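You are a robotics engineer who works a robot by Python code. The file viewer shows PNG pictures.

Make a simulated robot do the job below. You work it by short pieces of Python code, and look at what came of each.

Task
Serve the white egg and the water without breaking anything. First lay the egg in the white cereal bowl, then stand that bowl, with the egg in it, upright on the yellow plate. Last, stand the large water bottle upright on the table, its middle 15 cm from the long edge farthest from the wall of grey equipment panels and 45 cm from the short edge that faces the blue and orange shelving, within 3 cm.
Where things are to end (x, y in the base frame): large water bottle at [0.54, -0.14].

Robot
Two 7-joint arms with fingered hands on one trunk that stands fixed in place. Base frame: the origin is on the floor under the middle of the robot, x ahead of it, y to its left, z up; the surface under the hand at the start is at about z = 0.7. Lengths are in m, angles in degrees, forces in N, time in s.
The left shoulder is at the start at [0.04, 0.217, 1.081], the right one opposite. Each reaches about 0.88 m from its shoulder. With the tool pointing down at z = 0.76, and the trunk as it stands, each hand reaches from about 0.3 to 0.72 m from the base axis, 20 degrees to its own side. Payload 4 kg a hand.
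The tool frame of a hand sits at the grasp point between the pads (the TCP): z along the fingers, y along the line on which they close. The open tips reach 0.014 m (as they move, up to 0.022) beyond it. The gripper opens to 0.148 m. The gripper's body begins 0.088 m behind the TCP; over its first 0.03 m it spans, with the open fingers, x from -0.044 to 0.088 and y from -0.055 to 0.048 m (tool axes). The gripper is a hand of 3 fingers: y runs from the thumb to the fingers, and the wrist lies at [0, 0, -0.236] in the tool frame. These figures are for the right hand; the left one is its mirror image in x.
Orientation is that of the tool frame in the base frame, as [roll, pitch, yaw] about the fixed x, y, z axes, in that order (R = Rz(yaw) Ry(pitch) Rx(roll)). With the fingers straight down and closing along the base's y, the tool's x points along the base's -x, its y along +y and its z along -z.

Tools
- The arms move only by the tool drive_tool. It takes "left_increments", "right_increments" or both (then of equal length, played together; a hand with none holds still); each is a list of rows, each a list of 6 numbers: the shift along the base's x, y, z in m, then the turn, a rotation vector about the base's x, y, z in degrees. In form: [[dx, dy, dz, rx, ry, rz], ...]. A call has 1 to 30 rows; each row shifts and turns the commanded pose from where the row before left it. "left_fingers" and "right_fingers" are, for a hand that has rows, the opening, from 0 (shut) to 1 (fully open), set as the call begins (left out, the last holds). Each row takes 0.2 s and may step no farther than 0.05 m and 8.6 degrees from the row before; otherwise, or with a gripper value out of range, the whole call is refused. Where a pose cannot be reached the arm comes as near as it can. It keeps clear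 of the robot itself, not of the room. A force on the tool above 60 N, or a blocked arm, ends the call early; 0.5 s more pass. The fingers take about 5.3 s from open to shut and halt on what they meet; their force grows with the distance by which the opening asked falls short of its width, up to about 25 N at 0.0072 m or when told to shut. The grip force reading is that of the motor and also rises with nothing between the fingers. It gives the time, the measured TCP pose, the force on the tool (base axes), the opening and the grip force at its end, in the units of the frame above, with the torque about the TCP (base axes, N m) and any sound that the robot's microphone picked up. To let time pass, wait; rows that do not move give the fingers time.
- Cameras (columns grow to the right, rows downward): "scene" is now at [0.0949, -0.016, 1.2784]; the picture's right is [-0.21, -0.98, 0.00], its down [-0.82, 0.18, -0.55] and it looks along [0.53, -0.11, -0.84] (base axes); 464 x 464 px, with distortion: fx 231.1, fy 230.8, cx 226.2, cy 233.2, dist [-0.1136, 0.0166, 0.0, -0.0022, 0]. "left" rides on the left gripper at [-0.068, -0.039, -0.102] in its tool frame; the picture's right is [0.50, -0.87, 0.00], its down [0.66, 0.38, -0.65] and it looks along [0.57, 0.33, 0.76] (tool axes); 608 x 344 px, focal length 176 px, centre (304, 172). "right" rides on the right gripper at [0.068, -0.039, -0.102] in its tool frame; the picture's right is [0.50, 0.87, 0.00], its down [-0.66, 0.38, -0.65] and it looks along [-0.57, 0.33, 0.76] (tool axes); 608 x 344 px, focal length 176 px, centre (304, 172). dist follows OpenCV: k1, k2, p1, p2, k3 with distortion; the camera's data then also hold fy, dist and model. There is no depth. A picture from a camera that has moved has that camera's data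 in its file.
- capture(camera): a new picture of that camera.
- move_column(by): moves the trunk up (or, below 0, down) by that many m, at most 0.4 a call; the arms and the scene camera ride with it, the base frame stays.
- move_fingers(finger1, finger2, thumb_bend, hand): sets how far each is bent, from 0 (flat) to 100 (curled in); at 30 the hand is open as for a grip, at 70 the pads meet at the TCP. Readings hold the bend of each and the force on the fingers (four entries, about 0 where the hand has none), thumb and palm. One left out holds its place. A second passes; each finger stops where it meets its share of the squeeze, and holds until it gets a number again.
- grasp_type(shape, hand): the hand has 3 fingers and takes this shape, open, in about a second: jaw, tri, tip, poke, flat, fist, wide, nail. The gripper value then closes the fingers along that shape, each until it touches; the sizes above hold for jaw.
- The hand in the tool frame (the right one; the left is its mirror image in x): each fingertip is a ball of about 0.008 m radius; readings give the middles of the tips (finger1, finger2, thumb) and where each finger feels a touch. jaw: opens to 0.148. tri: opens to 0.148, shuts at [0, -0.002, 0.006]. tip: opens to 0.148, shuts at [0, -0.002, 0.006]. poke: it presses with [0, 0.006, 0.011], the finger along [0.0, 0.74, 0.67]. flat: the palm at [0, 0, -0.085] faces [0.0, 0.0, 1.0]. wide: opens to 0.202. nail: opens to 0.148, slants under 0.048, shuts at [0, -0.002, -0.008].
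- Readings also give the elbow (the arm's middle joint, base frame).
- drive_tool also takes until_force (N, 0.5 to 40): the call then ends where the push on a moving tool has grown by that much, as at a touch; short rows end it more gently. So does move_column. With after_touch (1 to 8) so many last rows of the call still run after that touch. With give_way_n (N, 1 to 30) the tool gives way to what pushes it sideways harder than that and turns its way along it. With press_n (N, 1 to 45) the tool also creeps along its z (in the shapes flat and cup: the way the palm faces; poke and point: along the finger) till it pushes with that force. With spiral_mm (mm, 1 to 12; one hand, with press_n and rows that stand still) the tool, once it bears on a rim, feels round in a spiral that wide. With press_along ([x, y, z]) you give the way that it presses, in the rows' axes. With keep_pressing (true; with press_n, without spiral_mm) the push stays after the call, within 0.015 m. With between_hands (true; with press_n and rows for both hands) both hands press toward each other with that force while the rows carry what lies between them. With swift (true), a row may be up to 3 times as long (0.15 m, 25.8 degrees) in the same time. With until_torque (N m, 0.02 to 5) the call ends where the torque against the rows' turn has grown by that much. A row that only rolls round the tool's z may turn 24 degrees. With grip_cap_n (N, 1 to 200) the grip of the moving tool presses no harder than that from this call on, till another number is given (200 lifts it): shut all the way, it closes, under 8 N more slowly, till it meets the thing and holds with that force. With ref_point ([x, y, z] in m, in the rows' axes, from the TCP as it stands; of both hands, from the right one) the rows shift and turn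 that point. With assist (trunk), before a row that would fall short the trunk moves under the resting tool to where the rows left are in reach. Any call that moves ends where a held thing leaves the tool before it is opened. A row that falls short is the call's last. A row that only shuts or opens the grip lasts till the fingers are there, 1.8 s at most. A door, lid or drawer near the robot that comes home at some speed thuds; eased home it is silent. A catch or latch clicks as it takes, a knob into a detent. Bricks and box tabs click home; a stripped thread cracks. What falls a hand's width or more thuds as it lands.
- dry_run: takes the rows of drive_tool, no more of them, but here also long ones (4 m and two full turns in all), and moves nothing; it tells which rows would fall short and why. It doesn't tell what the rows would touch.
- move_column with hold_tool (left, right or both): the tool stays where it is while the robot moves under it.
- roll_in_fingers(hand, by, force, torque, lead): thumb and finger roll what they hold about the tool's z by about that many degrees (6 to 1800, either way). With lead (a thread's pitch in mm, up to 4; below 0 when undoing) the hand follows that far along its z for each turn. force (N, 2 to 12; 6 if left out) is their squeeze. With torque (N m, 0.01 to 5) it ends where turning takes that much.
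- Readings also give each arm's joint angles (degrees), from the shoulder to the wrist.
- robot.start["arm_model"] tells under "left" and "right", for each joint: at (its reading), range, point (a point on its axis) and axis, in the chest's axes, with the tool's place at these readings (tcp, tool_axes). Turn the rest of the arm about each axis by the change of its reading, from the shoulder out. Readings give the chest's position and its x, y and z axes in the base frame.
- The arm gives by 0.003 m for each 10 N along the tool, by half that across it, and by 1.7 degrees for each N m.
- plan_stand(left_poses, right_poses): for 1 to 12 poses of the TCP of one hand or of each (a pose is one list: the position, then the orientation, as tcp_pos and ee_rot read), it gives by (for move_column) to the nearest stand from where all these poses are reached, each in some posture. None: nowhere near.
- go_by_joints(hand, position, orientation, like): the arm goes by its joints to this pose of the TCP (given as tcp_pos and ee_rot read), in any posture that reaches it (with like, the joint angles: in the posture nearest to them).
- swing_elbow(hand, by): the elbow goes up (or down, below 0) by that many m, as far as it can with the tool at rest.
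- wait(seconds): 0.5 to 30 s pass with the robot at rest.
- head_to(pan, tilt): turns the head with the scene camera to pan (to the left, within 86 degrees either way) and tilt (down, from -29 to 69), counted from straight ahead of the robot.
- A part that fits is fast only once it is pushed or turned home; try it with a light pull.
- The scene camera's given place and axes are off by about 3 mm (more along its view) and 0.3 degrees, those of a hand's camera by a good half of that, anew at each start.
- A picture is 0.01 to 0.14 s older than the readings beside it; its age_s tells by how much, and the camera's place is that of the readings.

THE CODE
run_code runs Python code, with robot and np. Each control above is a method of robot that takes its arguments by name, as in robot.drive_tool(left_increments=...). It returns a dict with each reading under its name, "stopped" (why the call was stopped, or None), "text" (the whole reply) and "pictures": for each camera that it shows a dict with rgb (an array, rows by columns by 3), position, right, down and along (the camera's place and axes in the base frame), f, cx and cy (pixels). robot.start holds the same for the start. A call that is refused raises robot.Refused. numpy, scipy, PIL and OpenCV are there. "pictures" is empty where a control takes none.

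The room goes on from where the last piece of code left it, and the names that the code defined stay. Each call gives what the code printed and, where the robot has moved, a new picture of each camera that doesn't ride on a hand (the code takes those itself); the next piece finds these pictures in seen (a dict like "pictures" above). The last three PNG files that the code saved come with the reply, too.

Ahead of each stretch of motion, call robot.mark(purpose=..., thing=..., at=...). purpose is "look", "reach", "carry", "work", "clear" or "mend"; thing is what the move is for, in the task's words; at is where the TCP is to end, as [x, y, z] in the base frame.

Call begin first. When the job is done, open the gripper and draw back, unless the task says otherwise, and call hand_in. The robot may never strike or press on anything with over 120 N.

Request:
begin()

```text
The code runs in /workdir/runs/start0.
t: 0.0
left_tcp_pos: [0.4981, -0.0489, 1.012]
left_ee_rot: [179.9, 0.0, -179.9]
left_wrist_force: [0.2, -0.5, 0.2]
left_wrist_torque: [0.01, 0.0, 0.03]
left_finger_gap: 0.1475
left_finger_force: 0.1
left_shape: jaw
left_bend: [30.0, 30.0, 30.0]
left_finger forces: [0.0, 0.0, 0.0, 0.1, 0.0, 0.0]
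left_fingertips: [[-0.0713, 0.0414, 0.0056], [0.0708, 0.0412, 0.0056], [-0.0011, -0.082, 0.0062]]
left_joint angles: [113.2, 2.9, -94.5, 74.5, -104.6, 114.0, -56.3]
left_elbow: [0.3771, 0.2048, 1.2238]
right_tcp_pos: [0.398, -0.4511, 1.0779]
right_ee_rot: [179.8, 0.0, -179.9]
right_wrist_force: [0.1, -0.5, 0.5]
right_wrist_torque: [0.02, 0.02, 0.01]
right_finger_gap: 0.1477
right_finger_force: 0.0
right_shape: jaw
right_bend: [30.0, 30.0, 30.0]
right_finger forces: [0.0, 0.0, 0.0, 0.1, 0.0, 0.0]
right_fingertips: [[0.0716, 0.0409, 0.0057], [-0.0709, 0.0412, 0.0068], [0.0003, -0.082, 0.0064]]
right_joint angles: [114.9, -10.1, 77.8, 94.9, 17.0, 129.6, -47.3]
right_elbow: [0.3684, -0.1797, 1.2419]
trunk travel left (down, up): [-0.251, 0.255]
chest position: [0.0041, -0.0016, 1.0803]
chest axes: [[1.0, -0.0002, -0.0048], [0.0002, 1.0, 0.001], [0.0048, -0.001, 1.0]]
head pan, tilt: [-12.0, 56.6]
at 0 s; pictures: scene
```

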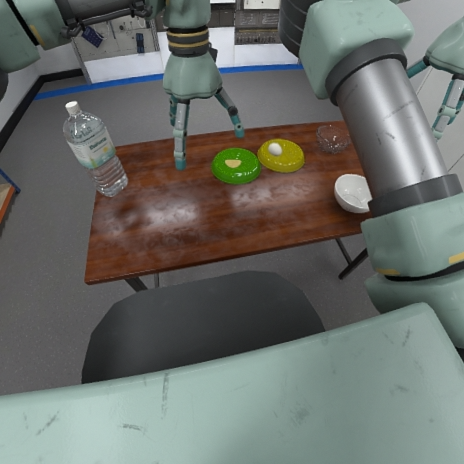

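```python
from PIL import Image
import cv2, json
print(robot.start.keys())
pics={}
for c in ['scene','left','right']:
    r=robot.capture(camera=c)
    p=r['pictures'][c]
    pics[c]=p
    print(c,{k:v for k,v in p.items() if k!='rgb'})
    im=Image.fromarray(p['rgb'])
    s=3 if c=='scene' else 2
    im.resize((im.width*s,im.height*s),Image.LANCZOS).save(f'{c}0.png')
print(robot.start['arm_model'])
```

```text
dict_keys(['stopped', 'text', 't', 'left_tcp_pos', 'left_ee_rot', 'left_wrist_force', 'left_wrist_torque', 'left_finger_gap', 'left_finger_force', 'left_shape', 'left_bend', 'left_finger forces', 'left_fingertips', 'left_joint angles', 'left_elbow', 'right_tcp_pos', 'right_ee_rot', 'right_wrist_force', 'right_wrist_torque', 'right_finger_gap', 'right_finger_force', 'right_shape', 'right_bend', 'right_finger forces', 'right_fingertips', 'right_joint angles', 'right_elbow', 'trunk travel left (down, up)', 'chest position', 'chest axes', 'head pan, tilt', 'pictures', 'arm_model'])
scene {'position': array([ 0.0949, -0.016 ,  1.2784]), 'right': array([-0.2089, -0.9779,  0.    ]), 'down': array([-0.8195,  0.1751, -0.5456]), 'along': array([ 0.5336, -0.114 , -0.838 ]), 'f': 231.1, 'cx': 226.2, 'cy': 233.2, 'fy': 230.8, 'dist': array([-0.1136,  0.0166,  0.    , -0.0022,  0.    ]), 'model': 'radial', 'age_s': 0.094}
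left {'position': array([ 0.5657, -0.0866,  1.1146]), 'right': array([-0.5002, -0.8659, -0.0009]), 'down': array([-0.6549,  0.3777,  0.6545]), 'along': array([-0.5664,  0.3279, -0.7561]), 'f': 175.9, 'cx': 304.0, 'cy': 172.0, 'age_s': 0.105}
right {'position': array([ 0.3305, -0.4894,  1.1806]), 'right': array([-5.001e-01,  8.660e-01,  5.000e-04]), 'down': array([0.6552, 0.3779, 0.6541]), 'along': array([ 0.5662,  0.3274, -0.7565]), 'f': 175.9, 'cx': 304.0, 'cy': 172.0, 'age_s': 0.094}
{'left': {'at': [113.2, 2.9, -94.46, 74.47, -104.62, 113.96, -56.3], 'range': [[-66.0, 170.0], [-23.0, 147.0], [-147.0, 147.0], [2.0, 144.0], [-164.0, 164.0], [-164.0, 164.0], [-172.0, 172.0]], 'point': [[0.0348, 0.1475, 0.0008], [0.0348, 0.2177, 0.0008], [0.1352, 0.2232, 0.0444], [0.3717, 0.2063, 0.1446], [0.426, 0.1318, 0.1616], [0.4864, -0.0469, 0.1726], [0.4869, -0.0469, 0.1176]], 'axis': [[0.0, -1.0, 0.001], [-0.3984, 0.0009, 0.9172], [-0.916, -0.0509, -0.3978], [0.3936, 0.0768, -0.9161], [-0.3197, 0.9457, -0.0581], [0.4762, 0.7208, 0.5036], [-0.0087, 0.001, 1.0]], 'slides': [False, False, False, False, False, False, False], 'tcp': [0.4885, -0.0471, -0.0631], 'tool_axes': [[-1.0, 0.0002, -0.0087], [0.0002, 1.0, -0.001], [0.0087, -0.001, -1.0]]}, 'right': {'at': [114.89, -10.08, 77.82, 94.91, 17.03, 129.56, -47.27], 'range': [[-66.0, 170.0], [-23.0, 147.0], [-147.0, 147.0], [2.0, 144.0], [-164.0, 164.0], [-164.0, 164.0], [-172.0, 172.0]], 'point': [[0.0348, -0.1453, 0.0011], [0.0348, -0.2155, 0.0012], [0.1324, -0.1962, 0.0471], [0.3622, -0.1803, 0.162], [0.388, -0.2641, 0.1955], [0.3859, -0.448, 0.2386], [0.3864, -0.448, 0.1836]], 'axis': [[0.0, -1.0, 0.001], [0.4253, -0.0009, -0.9051], [0.8911, 0.1754, 0.4185], [0.4491, -0.2087, -0.8688], [-0.0115, -0.9736, 0.2279], [0.5927, -0.6363,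 -0.4938], [0.01, -0.0007, -1.0]], 'slides': [False, False, False, False, False, False, False], 'tcp': [0.3883, -0.4481, 0.0029], 'tool_axes': [[-1.0, -0.0001, -0.01], [-0.0001, 1.0, -0.0006], [0.01, -0.0007, -1.0]]}}
at 0 s; pictures: scene0.png, left0.png, right0.png
```

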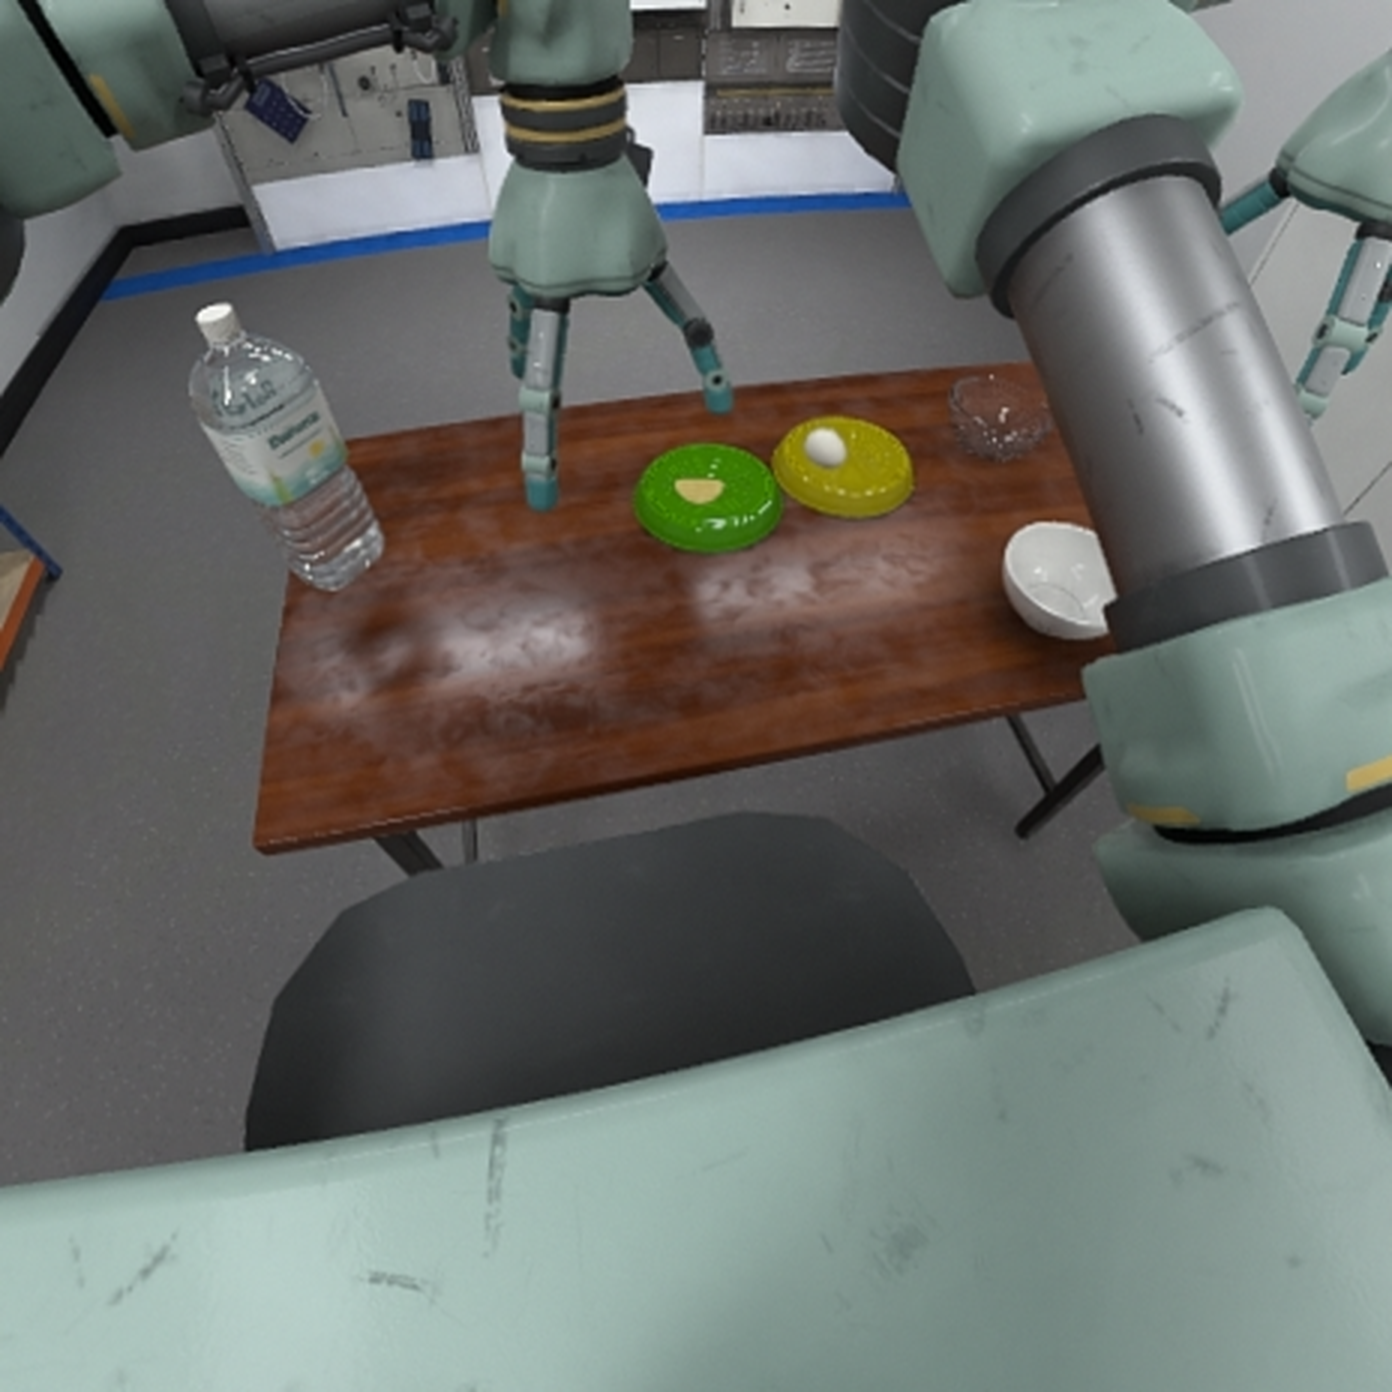

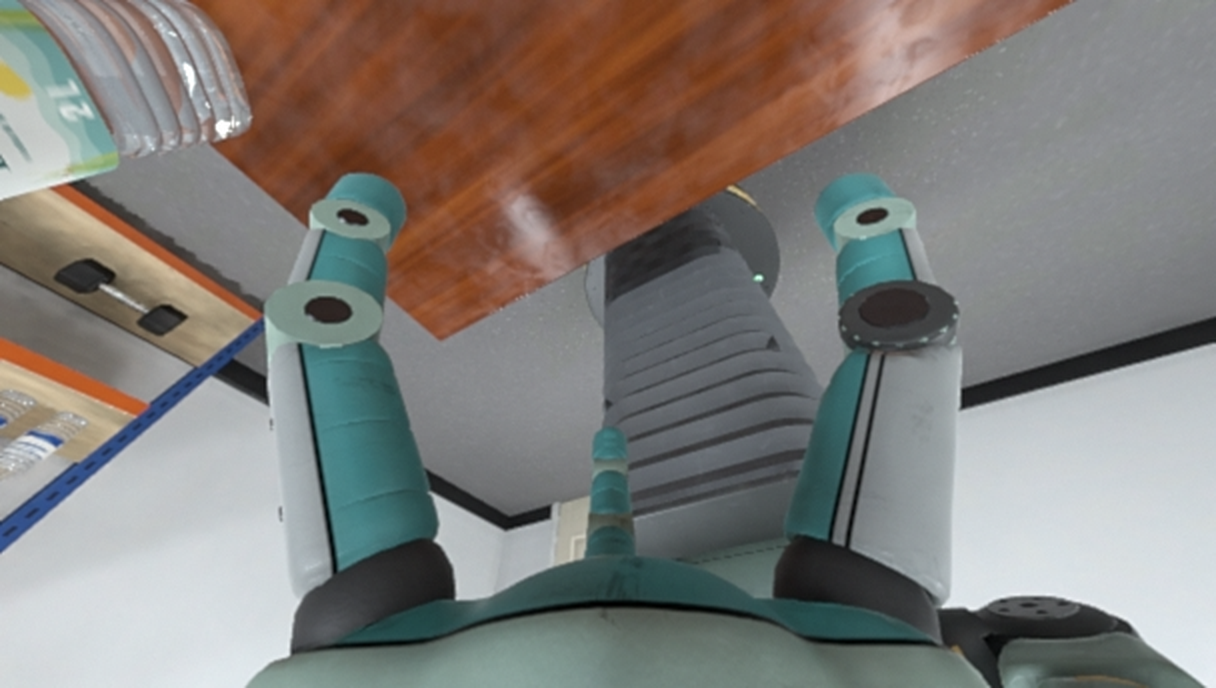

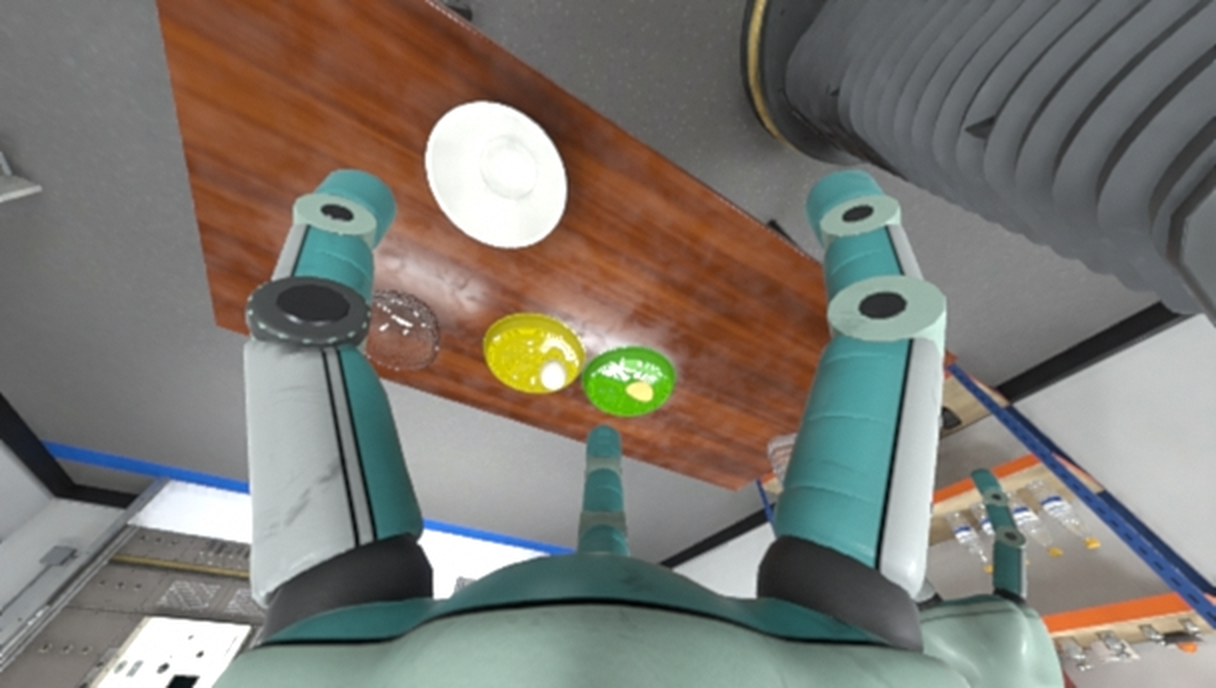

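```python
from scipy.spatial.transform import Rotation as Rot
from scipy.optimize import least_squares
from PIL import ImageDraw
def Kof(p): return np.array([[p['f'],0,p['cx']],[0,p.get('fy',p['f']),p['cy']],[0,0,1.]])
def Rof(p): return np.stack([p['right'],p['down'],p['along']],1)
def ray(p,u,v):
    if 'dist' in p:
        xy=cv2.undistortPointsIter(np.array([[[u,v]]],float),Kof(p),np.array(p['dist'],float),None,None,(cv2.TERM_CRITERIA_COUNT|cv2.TERM_CRITERIA_EPS,100,1e-9))[0,0]
    else: xy=[(u-p['cx'])/p['f'],(v-p['cy'])/p['f']]
    d=Rof(p)@np.array([xy[0],xy[1],1.]); return d/np.linalg.norm(d)
def onz(p,u,v,z):
    d=ray(p,u,v); o=np.array(p['position']); return o+d*(z-o[2])/d[2]
def proj(p,P):
    P=np.atleast_2d(np.array(P,float)); c=(P-np.array(p['position']))@np.linalg.inv(Rof(p)).T
    uv,_=cv2.projectPoints(c,np.zeros(3),np.zeros(3),Kof(p),np.array(p.get('dist',np.zeros(5)),float))
    return uv[:,0]
def tri(obs):
    A=np.zeros((3,3));b=np.zeros(3)
    for p,u,v in obs:
        d=ray(p,u,v);M=np.eye(3)-np.outer(d,d);A+=M;b+=M@np.array(p['position'])
    X=np.linalg.solve(A,b)
    return X,[np.round(proj(p,X)[0]-[u,v],2) for p,u,v in obs]
def crop(p,box,s,name,pts=None,grid=10,gamma=1.0):
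    x0,y0,x1,y1=box
    a=p['rgb']
    if gamma!=1: a=(255*(a/255.)**gamma).astype(np.uint8)
    im=Image.fromarray(a).crop(box).resize(((x1-x0)*s,(y1-y0)*s),Image.BICUBIC)
    d=ImageDraw.Draw(im)
    if grid:
        for x in range((x0//grid+1)*grid,x1,grid):
            X=(x-x0+0.5)*s; d.line([X,0,X,8],fill=(255,255,0)); d.text((X+2,8),str(x),fill=(255,255,0))
        for y in range((y0//grid+1)*grid,y1,grid):
            Y=(y-y0+0.5)*s; d.line([0,Y,8,Y],fill=(255,255,0)); d.text((10,Y-5),str(y),fill=(255,255,0))
    if pts is not None:
        for u,v in pts:
            X=(u-x0+0.5)*s;Y=(v-y0+0.5)*s; d.ellipse([X-1.5,Y-1.5,X+1.5,Y+1.5],fill=(255,0,255))
    im.save(name)
def avgcap(c,n=6):
    ps=[robot.capture(camera=c)['pictures'][c] for _ in range(n)]
    p=dict(ps[-1]); p['rgb']=np.mean([q['rgb'] for q in ps],0).round().astype(np.uint8); return p
S0=pics['scene'];L0=pics['left'];R0=pics['right']
crop(S0,(200,110,390,230),7,'a.png')
crop(R0,(170,35,350,220),7,'b.png')
crop(S0,(50,90,170,300),6,'c.png')
```

```text
at 0 s; pictures: a.png, b.png, c.png
```

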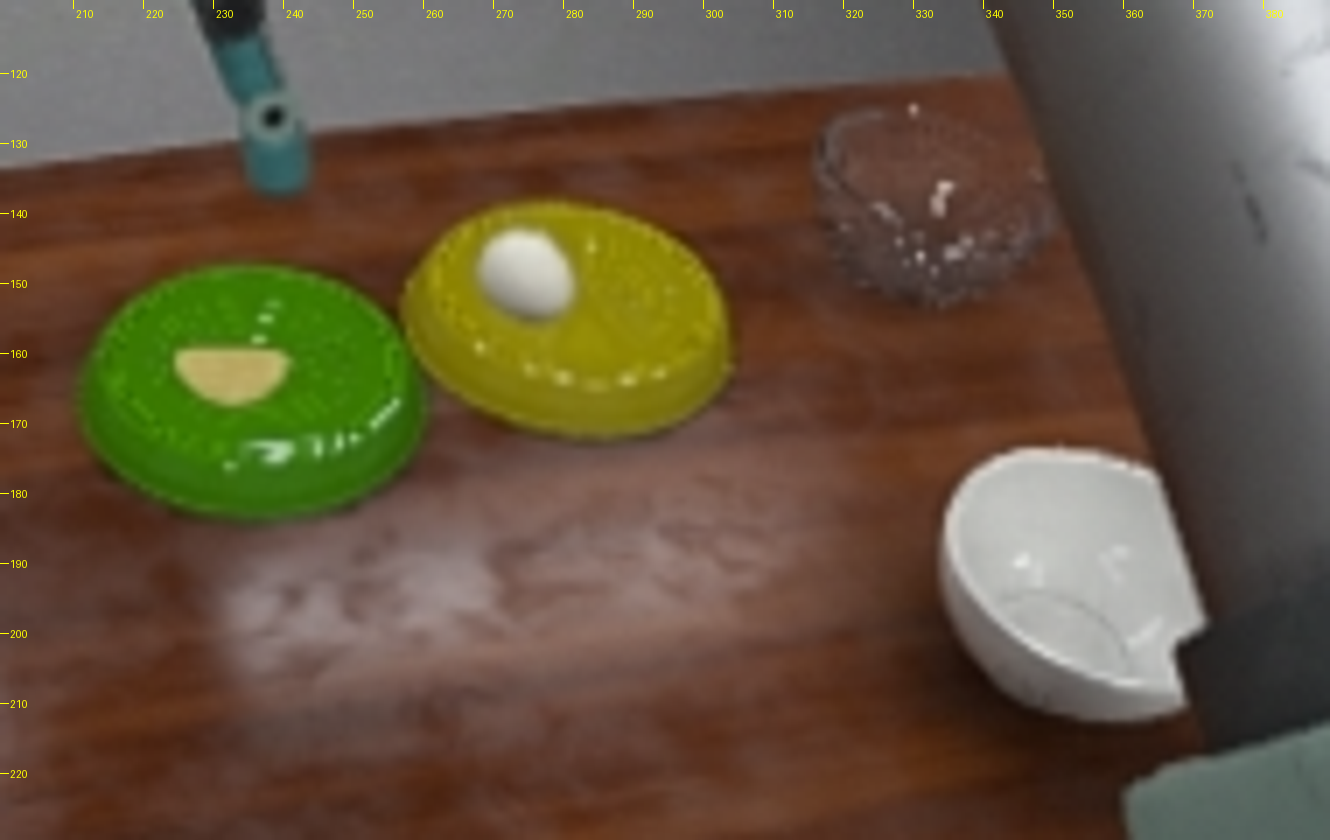

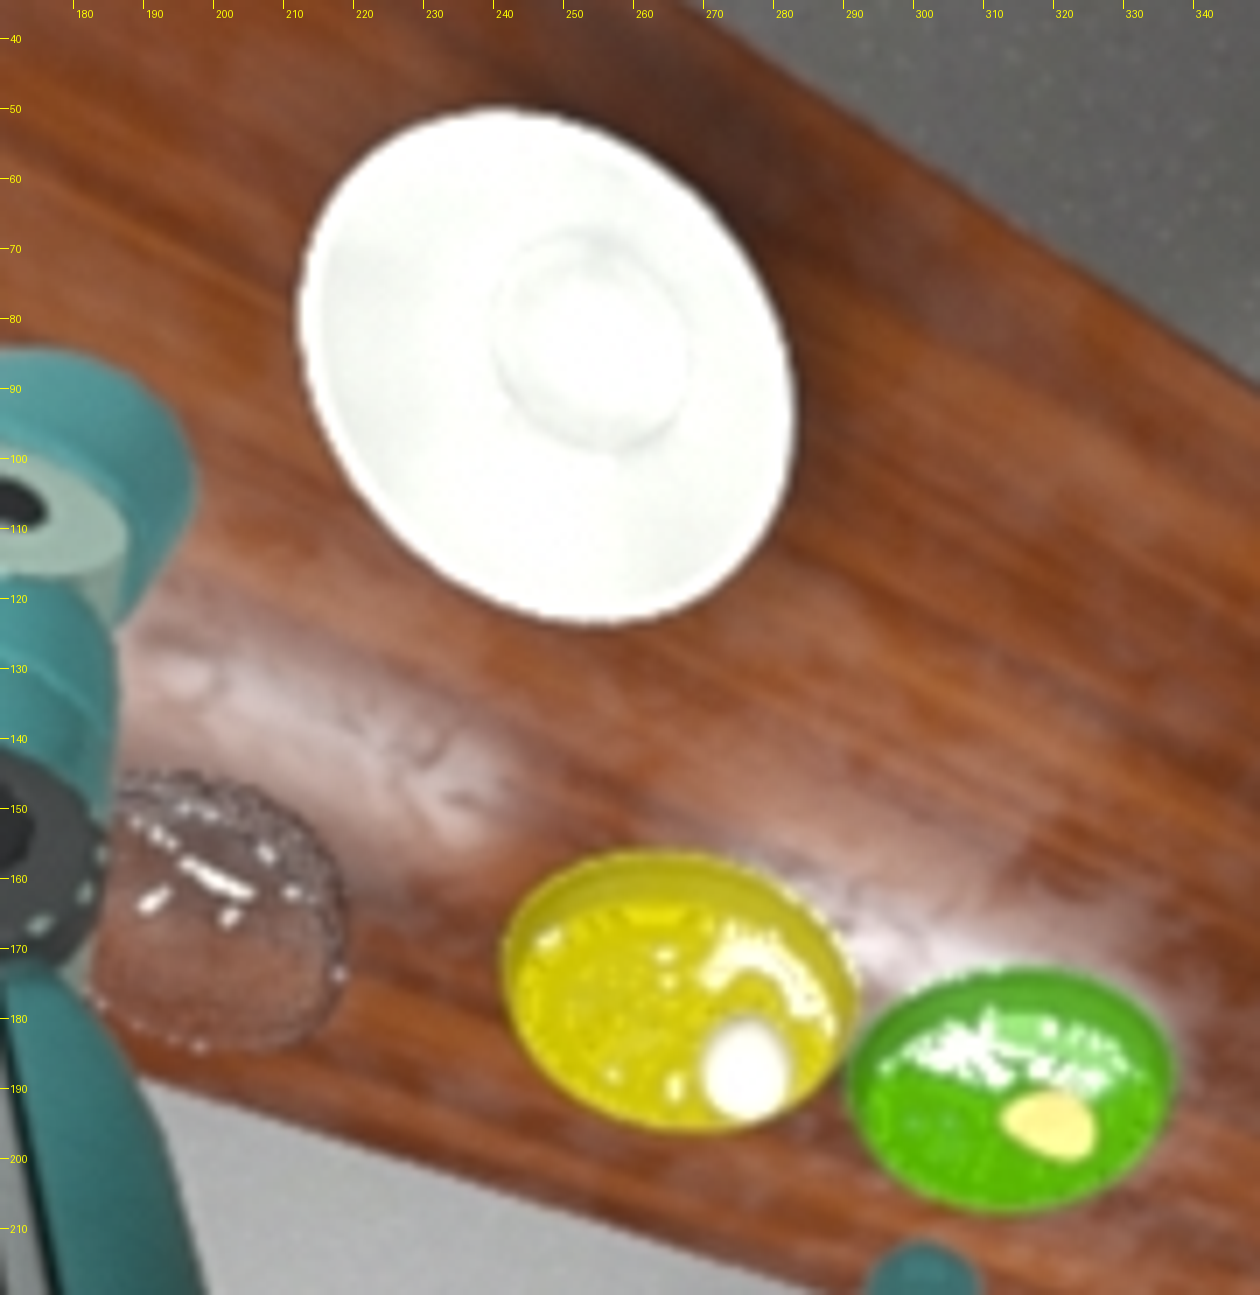

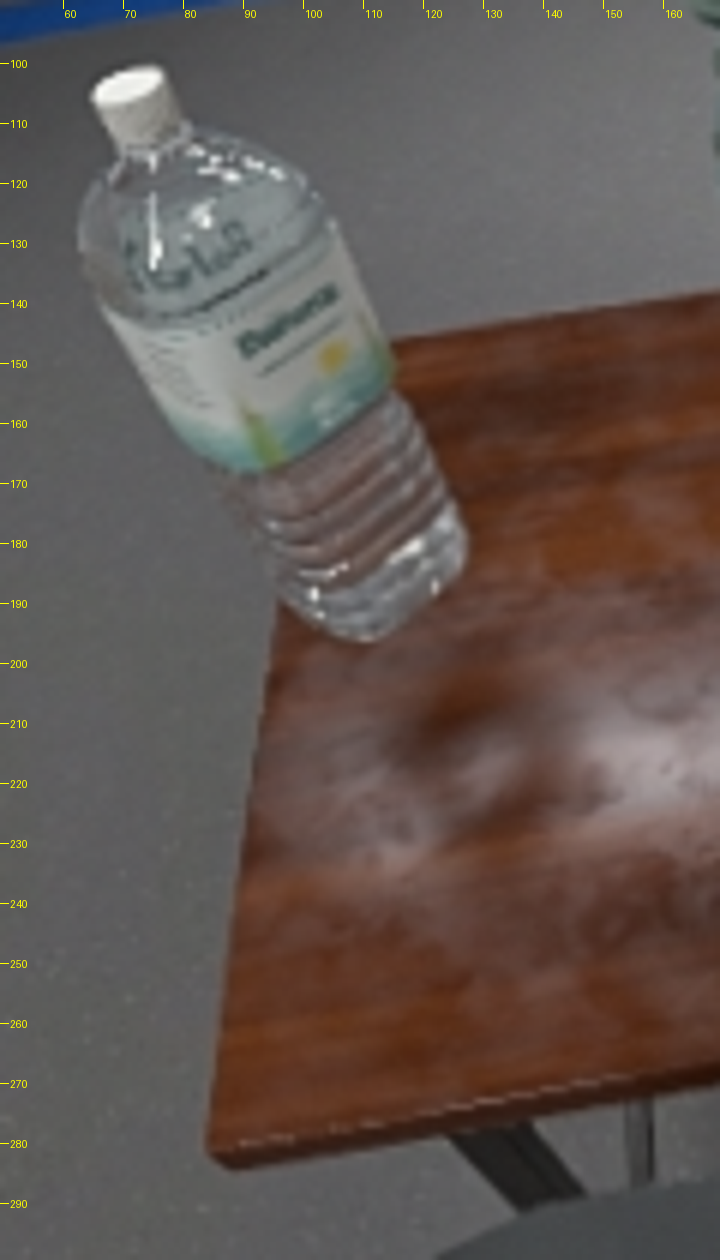

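```python
def c2p(box,s,X,Y): return (box[0]+X/s-0.5, box[1]+Y/s-0.5)
bA=(200,110,390,230); bB=(170,35,350,220); bC=(50,90,170,300)
print('egg',tri([(S0,*c2p(bA,7,527,275)),(R0,*c2p(bB,7,746,1067))]))
print('chip',tri([(S0,*c2p(bA,7,232,372)),(R0,*c2p(bB,7,1052,1124))]))
print('corner near left',tri([(S0,*c2p(bC,6,206,1149)),(L0,441/2-.5,339/2-.5),(R0,956/2-.5,357/2-.5)]))
for z in [0.69,0.7,0.71]:
    print(z,'NL',onz(S0,*c2p(bC,6,206,1149),z),onz(L0,220,169,z),'FL',onz(R0,737/2,490/2,z),'FR',onz(R0,216/2,324/2,z))
    print('  near edge',onz(S0,*c2p(bC,6,630,1077),z),onz(R0,*c2p(bB,7,1000,218),z),onz(L0,1000/2,40/2,z))
    print('  far edge',onz(S0,*c2p(bA,7,600,107),z),onz(R0,*c2p(bB,7,500,1195),z))
```

```text
egg (array([ 0.77394038, -0.34902072,  0.73700672]), [array([-0.01, -0.05]), array([ 0.01, -0.05])])
chip (array([ 0.74499026, -0.17886192,  0.72196857]), [array([-0.05, -0.16]), array([ 0.03, -0.15])])
corner near left (array([0.39373878, 0.32164672, 0.68800379]), [array([1.48, 0.99]), array([-0.85, -0.93]), array([1.49, 0.75])])
0.69 NL [0.39655748 0.32516422 0.69      ] [0.39052785 0.32035387 0.69      ] FL [0.99298573 0.32187404 0.69      ] FR [ 1.00143897 -0.89648647  0.69      ]
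  near edge [0.39458863 0.12441473 0.69      ] [ 0.39279569 -0.42975639  0.69      ] [ 0.38662407 -0.39584363  0.69      ]
  far edge [ 0.99605223 -0.48719089  0.69      ] [ 1.0040124  -0.42102848  0.69      ]
0.7 NL [0.39143074 0.31936605 0.7       ] [0.39465343 0.31076946 0.7       ] FL [0.97948215 0.30533767 0.7       ] FR [ 0.98776308 -0.88818874  0.7       ]
  near edge [0.38949535 0.12202835 0.7       ] [ 0.39152591 -0.43097212  0.7       ] [ 0.39084159 -0.38856046  0.7       ]
  far edge [ 0.98073693 -0.47918289  0.7       ] [ 0.99028406 -0.42242211  0.7       ]
0.71 NL [0.386304   0.31356788 0.71      ] [0.39877901 0.30118506 0.71      ] FL [0.96597857 0.28880131 0.71      ] FR [ 0.9740872  -0.87989102  0.71      ]
  near edge [0.38440207 0.11964196 0.71      ] [ 0.39025612 -0.43218785  0.71      ] [ 0.39505911 -0.38127728  0.71      ]
  far edge [ 0.96542163 -0.47117488  0.71      ] [ 0.97655572 -0.42381574  0.71      ]
at 0 s; pictures: none, as the robot has not moved
```

```python
S0=avgcap('scene');R0=avgcap('right');L0=avgcap('left')
def edgepts(p,c,ch,rmin,rmax,n=48,sign=-1,angs=None):
    a=p['rgb'].astype(np.float32); g=ch(a); out=[]
    from scipy.ndimage import map_coordinates,gaussian_filter1d
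    for t in (np.linspace(0,2*np.pi,n,endpoint=False) if angs is None else np.radians(angs)):
        r=np.arange(rmin,rmax,0.1); u=c[0]+r*np.cos(t); v=c[1]+r*np.sin(t)
        s=map_coordinates(g,[v,u],order=3,mode='nearest'); d=gaussian_filter1d(s,5,order=1)*sign
        i=np.argmax(d); out.append((u[i],v[i]))
    return np.array(out)
rimR=edgepts(R0,(247,87),lambda a:a[...,2],25,46)
rimS=edgepts(S0,(354,192),lambda a:a[...,2],12,26,angs=np.arange(190,300,8))
botS=edgepts(S0,(354,192),lambda a:a[...,2],12,26,angs=np.arange(65,185,8))
def circres(p,pts,x,y,z,r):
    return [ (np.linalg.norm(onz(p,u,v,z)[:2]-[x,y])-r)*1000 for u,v in pts]
f=least_squares(lambda q:np.r_[circres(R0,rimR,*q),circres(S0,rimS,*q)],[0.48,-0.5,0.76,0.075]);print('bowl rim',f.x,np.std(f.fun))
yl=lambda a:a[...,1]-a[...,2]+0.0*a[...,0]
yR=edgepts(R0,(266,176),yl,15,29,angs=list(range(85,330,10)))
yS=edgepts(S0,(280,155),yl,13,27,angs=list(range(-85,150,10))+[200,210])
for z in [0.695,0.70,0.71,0.72]:
    for p,pts,nm in[(R0,yR,'R'),(S0,yS,'S')]:
        f=least_squares(lambda q:circres(p,pts,q[0],q[1],z,q[2]),[0.75,-0.37,0.08]);print(z,nm,f.x.round(4),np.std(f.fun).round(2))
crop(S0,(245,130,380,220),10,'a.png',pts=np.r_[rimS,botS,yS])
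crop(R0,(200,40,310,205),8,'b.png',pts=np.r_[rimR,yR],gamma=2)
```

```text
bowl rim [ 0.50010792 -0.53696362  0.75794238  0.0777544 ] 0.5354271613416994
0.695 R [ 0.7891 -0.3781  0.1007] 5.31
0.695 S [ 0.7893 -0.3862  0.1009] 4.92
0.7 R [ 0.7843 -0.3792  0.0996] 5.25
0.7 S [ 0.7833 -0.383   0.1001] 4.88
0.71 R [ 0.7749 -0.3815  0.0976] 5.14
0.71 S [ 0.7714 -0.3767  0.0983] 4.79
0.72 R [ 0.7655 -0.3838  0.0955] 5.03
0.72 S [ 0.7595 -0.3703  0.0966] 4.71
at 0 s; pictures: a.png, b.png
```

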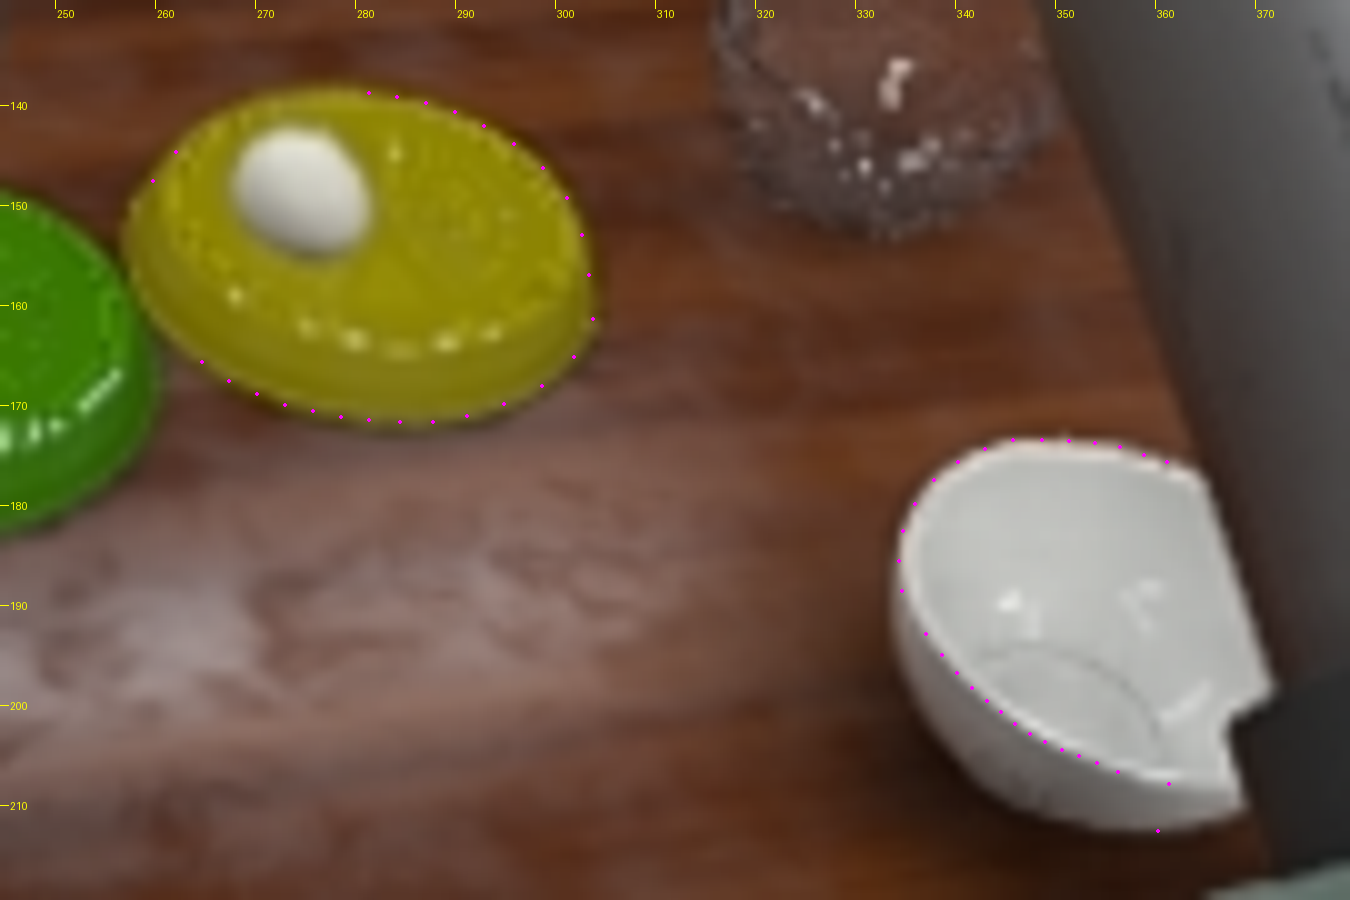

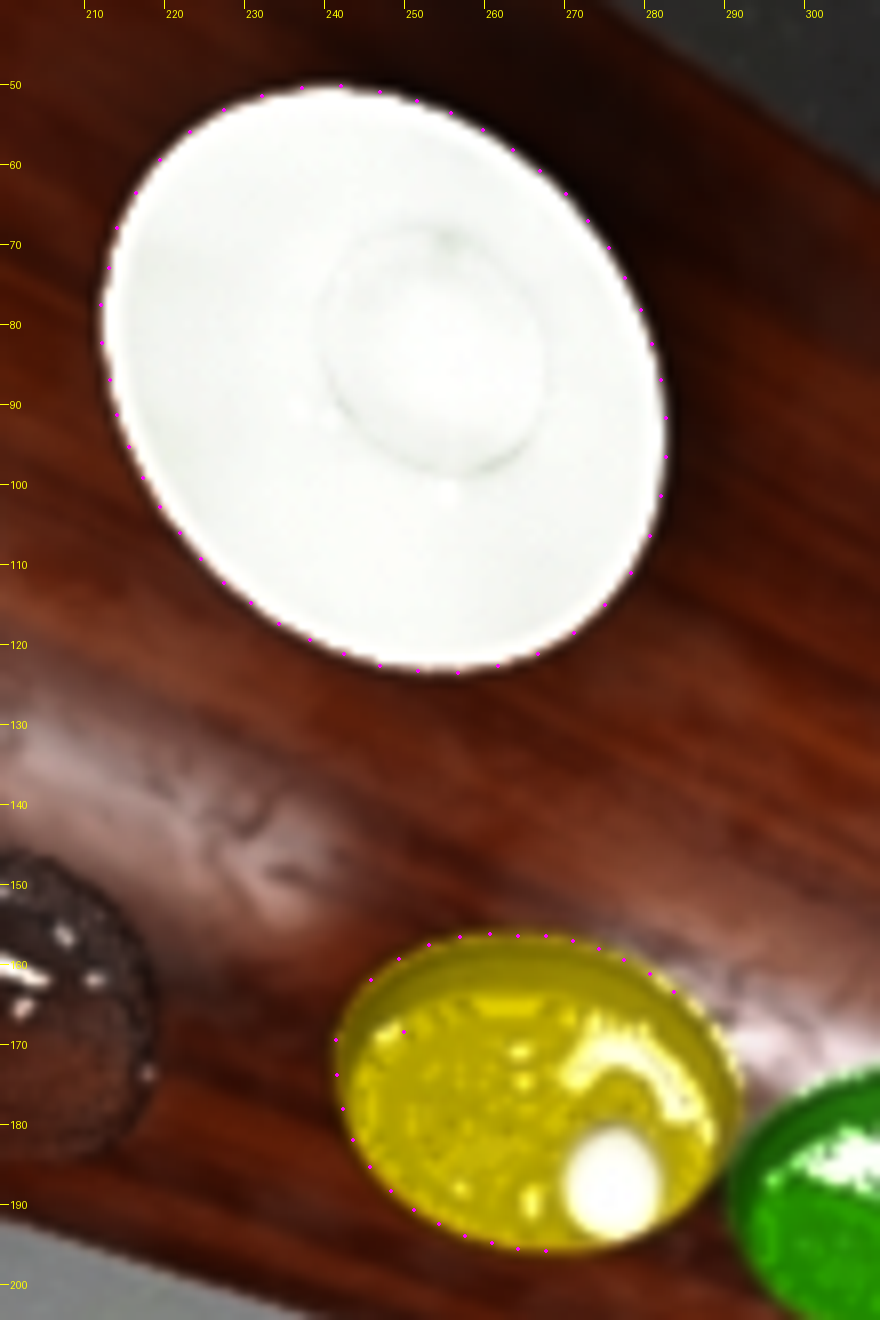

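```python
bl=lambda a:a[...,2]
eS=edgepts(S0,c2p(bA,7,527,275),bl,3,10,n=24); eR=edgepts(R0,c2p(bB,7,746,1067),bl,3,10,n=24)
def ellres(p,pts,q):
    c=q[:3];a,b,az=q[3:6]
    M=np.diag([1/a,1/b,1/b])@Rot.from_euler('z',-az).as_matrix()
    o=M@(np.array(p['position'])-c);out=[]
    for u,v in pts:
        d=M@ray(p,u,v);d/=np.linalg.norm(d)
        out.append((np.linalg.norm(o-d*(o@d))-1)*b*1000)
    return out
f=least_squares(lambda q:np.r_[ellres(S0,eS,q),ellres(R0,eR,q)],[0.774,-0.349,0.737,0.029,0.022,0.6]);print('egg',f.x.round(4),np.degrees(f.x[5]),np.std(f.fun))
def coneres(p,pts,q,z0=0.697):
    x,y,rb,rt,zt=q
    return [min(np.linalg.norm(onz(p,u,v,z)[:2]-[x,y])-r for z,r in zip(np.linspace(z0,zt,8),np.linspace(rb,rt,8)))*1000 for u,v in pts]
f=least_squares(lambda q:np.r_[coneres(S0,yS,q),coneres(R0,yR,q)],[0.77,-0.38,0.095,0.08,0.72],loss='soft_l1');print('plate',f.x.round(4),np.median(abs(f.fun)))
# bowl floor ring
ring=[c2p((200,40),8,*t) for t in [(316,335),(335,400),(400,462),(470,472),(525,440),(546,370),(520,285),(445,232),(380,232),(335,268)]]
ringS=[c2p((245,130),10,*t) for t in [(980,657),(1030,647),(1090,662),(1140,700),(1163,745)]]
f=least_squares(lambda q:np.r_[circres(R0,ring,*q),circres(S0,ringS,*q)],[0.5,-0.53,0.71,0.04]);print('bowl floor',f.x.round(4),np.std(f.fun))
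for z in [0.98,1.0,1.02]: print('cap top',onz(S0,*c2p(bC,6,128,85),z))
print('foot',[onz(S0,*c2p(bC,6,*t),0.70).round(3) for t in [(290,608),(365,640),(460,575)]])
crop(L0,(0,0,160,110),8,'a.png')
crop(S0,(55,92,135,202),11,'b.png')
```

```text
egg [ 0.7746 -0.348   0.7384  0.0284  0.0214  0.5628] 32.245691460337696 1.0836207694389528
plate [ 0.7826 -0.3825  0.0971  0.0883  0.712 ] 1.1593024184422402
bowl floor [ 0.5001 -0.5381  0.6993  0.0359] 0.42309278303953424
cap top [0.80179813 0.27862165 0.98      ]
cap top [0.7544189  0.25887489 1.        ]
cap top [0.70703967 0.23912813 1.02      ]
foot [array([0.733, 0.312, 0.7  ]), array([0.696, 0.264, 0.7  ]), array([0.736, 0.21 , 0.7  ])]
at 0 s; pictures: a.png, b.png
```

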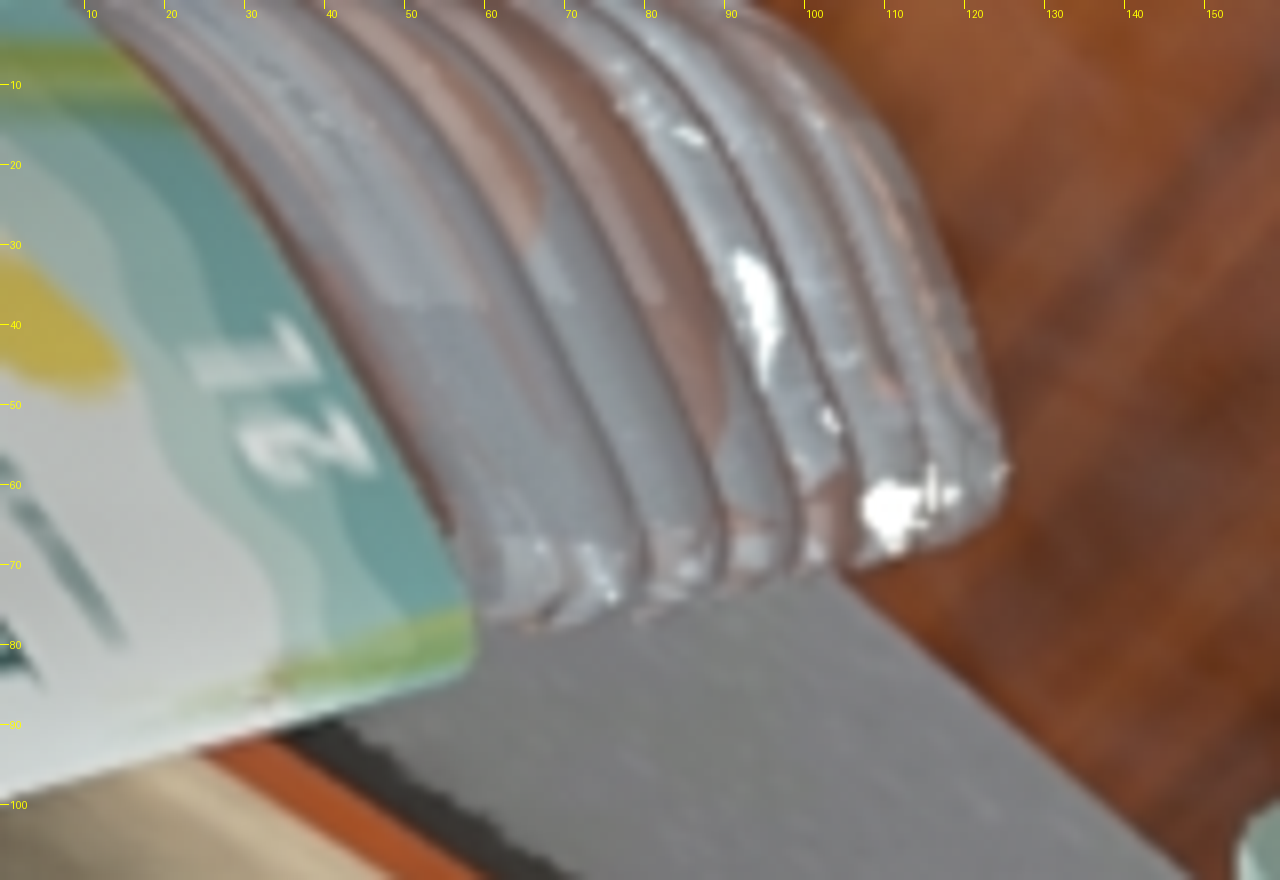

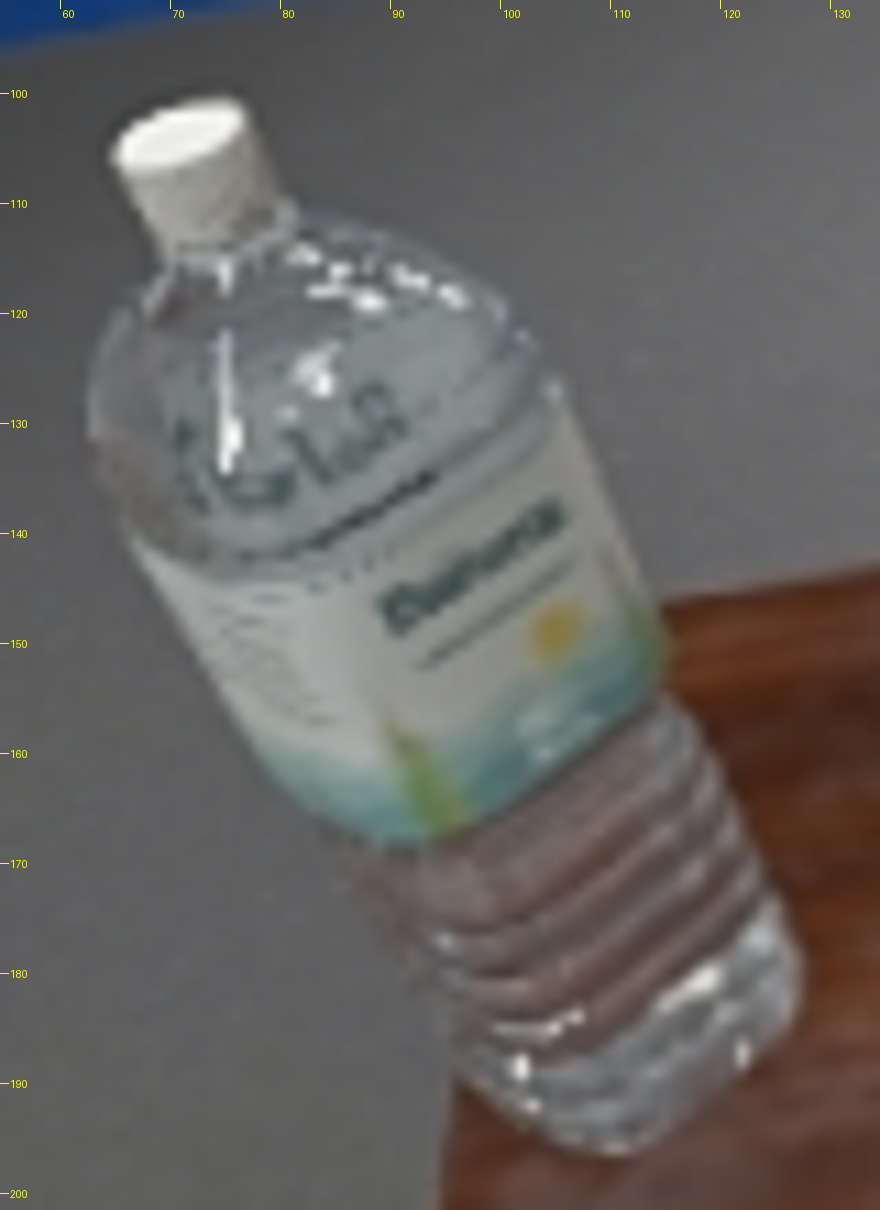

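```python
last=dict(robot.start)
def pose(h,r=None):
    r=r or last
    return np.array(r[h+'_tcp_pos'],float),Rot.from_euler('xyz',r[h+'_ee_rot'],degrees=True)
RD=Rot.from_matrix(np.diag([-1.,1,-1]))
def ori(thumb_az,tilt,tilt_az):
    R=Rot.from_euler('z',thumb_az+90,degrees=True)*RD
    a=np.radians(tilt_az); ax=np.array([np.sin(a),-np.cos(a),0])
    return Rot.from_rotvec(ax*np.radians(tilt))*R
def eul(R): return R.as_euler('xyz',degrees=True).round(2).tolist()
from scipy.spatial.transform import Slerp
from math import comb
def mkrows(P,Rs):
    return [np.r_[P[i+1]-P[i],(Rs[i+1]*Rs[i].inv()).as_rotvec(degrees=True)].tolist() for i in range(len(P)-1)]
def path(p0,R0_,ctrl,R1,n,rot_span=(0,1)):
    C=[np.array(p0,float)]+[np.array(c,float) for c in ctrl];k=len(C)-1
    t=np.linspace(0,1,n+1); s=0.5-0.5*np.cos(np.pi*t)
    uu=np.linspace(0,1,400);B=sum(np.outer(comb(k,i)*uu**i*(1-uu)**(k-i),C[i]) for i in range(k+1))
    L=np.r_[0,np.cumsum(np.linalg.norm(np.diff(B,axis=0),axis=1))]
    P=np.stack([np.interp(s*L[-1],L,B[:,j]) for j in range(3)],1) if L[-1]>1e-9 else np.tile(C[0],(n+1,1))
    tr=np.clip((t-rot_span[0])/(rot_span[1]-rot_span[0]),0,1); sr=0.5-0.5*np.cos(np.pi*tr)
    Rs=Slerp([0,1],Rot.concatenate([R0_,R1]))(sr)
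    rows=mkrows(P,Rs);a=np.array(rows)
    print('max step',np.linalg.norm(a[:,:3],axis=1).max().round(4),np.linalg.norm(a[:,3:],axis=1).max().round(2))
    return rows
def show(r,h):
    global last
    last=r
    print('t',r['t'],'stopped',r['stopped'])
    for k,v in r.items():
        if k.startswith(h) or not (k.startswith('left') or k.startswith('right') or k in('t','stopped','text','pictures','chest axes','head pan, tilt','trunk travel left (down, up)')): print('  ',k,v)
egg=np.array([0.7746,-0.348,0.7384])
Re=ori(-30,34,-28); ze=Re.apply([0,0,1]); print(ze,eul(Re))
pg=egg-ze*0.015; ppre=pg-ze*0.07+[0,0,0.01]
p,R=pose('right')
rows=path(p,R,[ppre-ze*0.12,ppre],Re,17)
print(robot.dry_run(right_increments=rows+path(ppre,Re,[pg],Re,5))['text'])
```

```text
[ 0.49373803 -0.26252517 -0.82903757] [-146.02, 1.12, -119.66]
max step 0.0416 6.29
max step 0.0243 0.0
every row is in reach
right fingertips at the last pose, as now bent (base frame): [[0.705, -0.388, 0.723], [0.776, -0.265, 0.726], [0.828, -0.379, 0.794]]
at 0 s; pictures: scene
```

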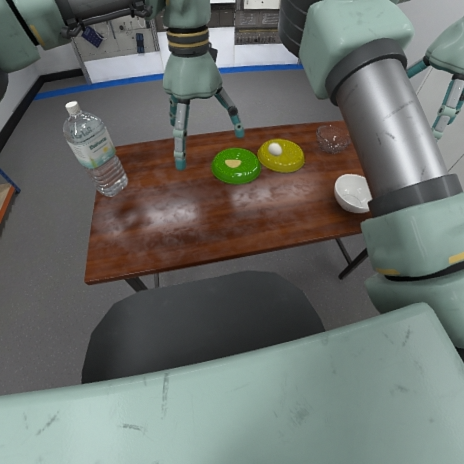

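```python
robot.mark(purpose='reach',thing='white egg',at=pg.round(3).tolist())
r=robot.drive_tool(right_increments=rows,right_fingers=0.52)
show(r,'right')
R1=avgcap('right');S1=avgcap('scene')
Image.fromarray(R1['rgb']).resize((1824,1032),Image.BICUBIC).save('a.png')
print(proj(R1,egg))
```

```text
t 5.0 stopped None
   right_tcp_pos [0.7321, -0.3253, 0.8222]
   right_ee_rot [-146.1, 1.2, -119.7]
   right_wrist_force [0.4, 0.1, -0.1]
   right_wrist_torque [-0.03, -0.03, -0.01]
   right_finger_gap 0.0773
   right_finger_force 0.0
   right_shape jaw
   right_bend [49.0, 49.0, 49.0]
   right_finger forces [0.0, 0.0, 0.1, 0.0, 0.0, 0.0]
   right_fingertips [[0.0392, 0.0231, 0.0061], [-0.0405, 0.0223, 0.0053], [0.0004, -0.0472, 0.0058]]
   right_joint angles [58.9, -8.2, 26.3, 65.6, 116.3, 100.0, -23.7]
   right_elbow [0.3643, -0.1772, 0.9153]
   right joints allow a turn about the tool's z of [200.0, -180.0]
   chest position [0.0046, -0.0012, 1.0808]
[[308.64210536 111.74172718]]
at 5 s; pictures: scene, a.png
```

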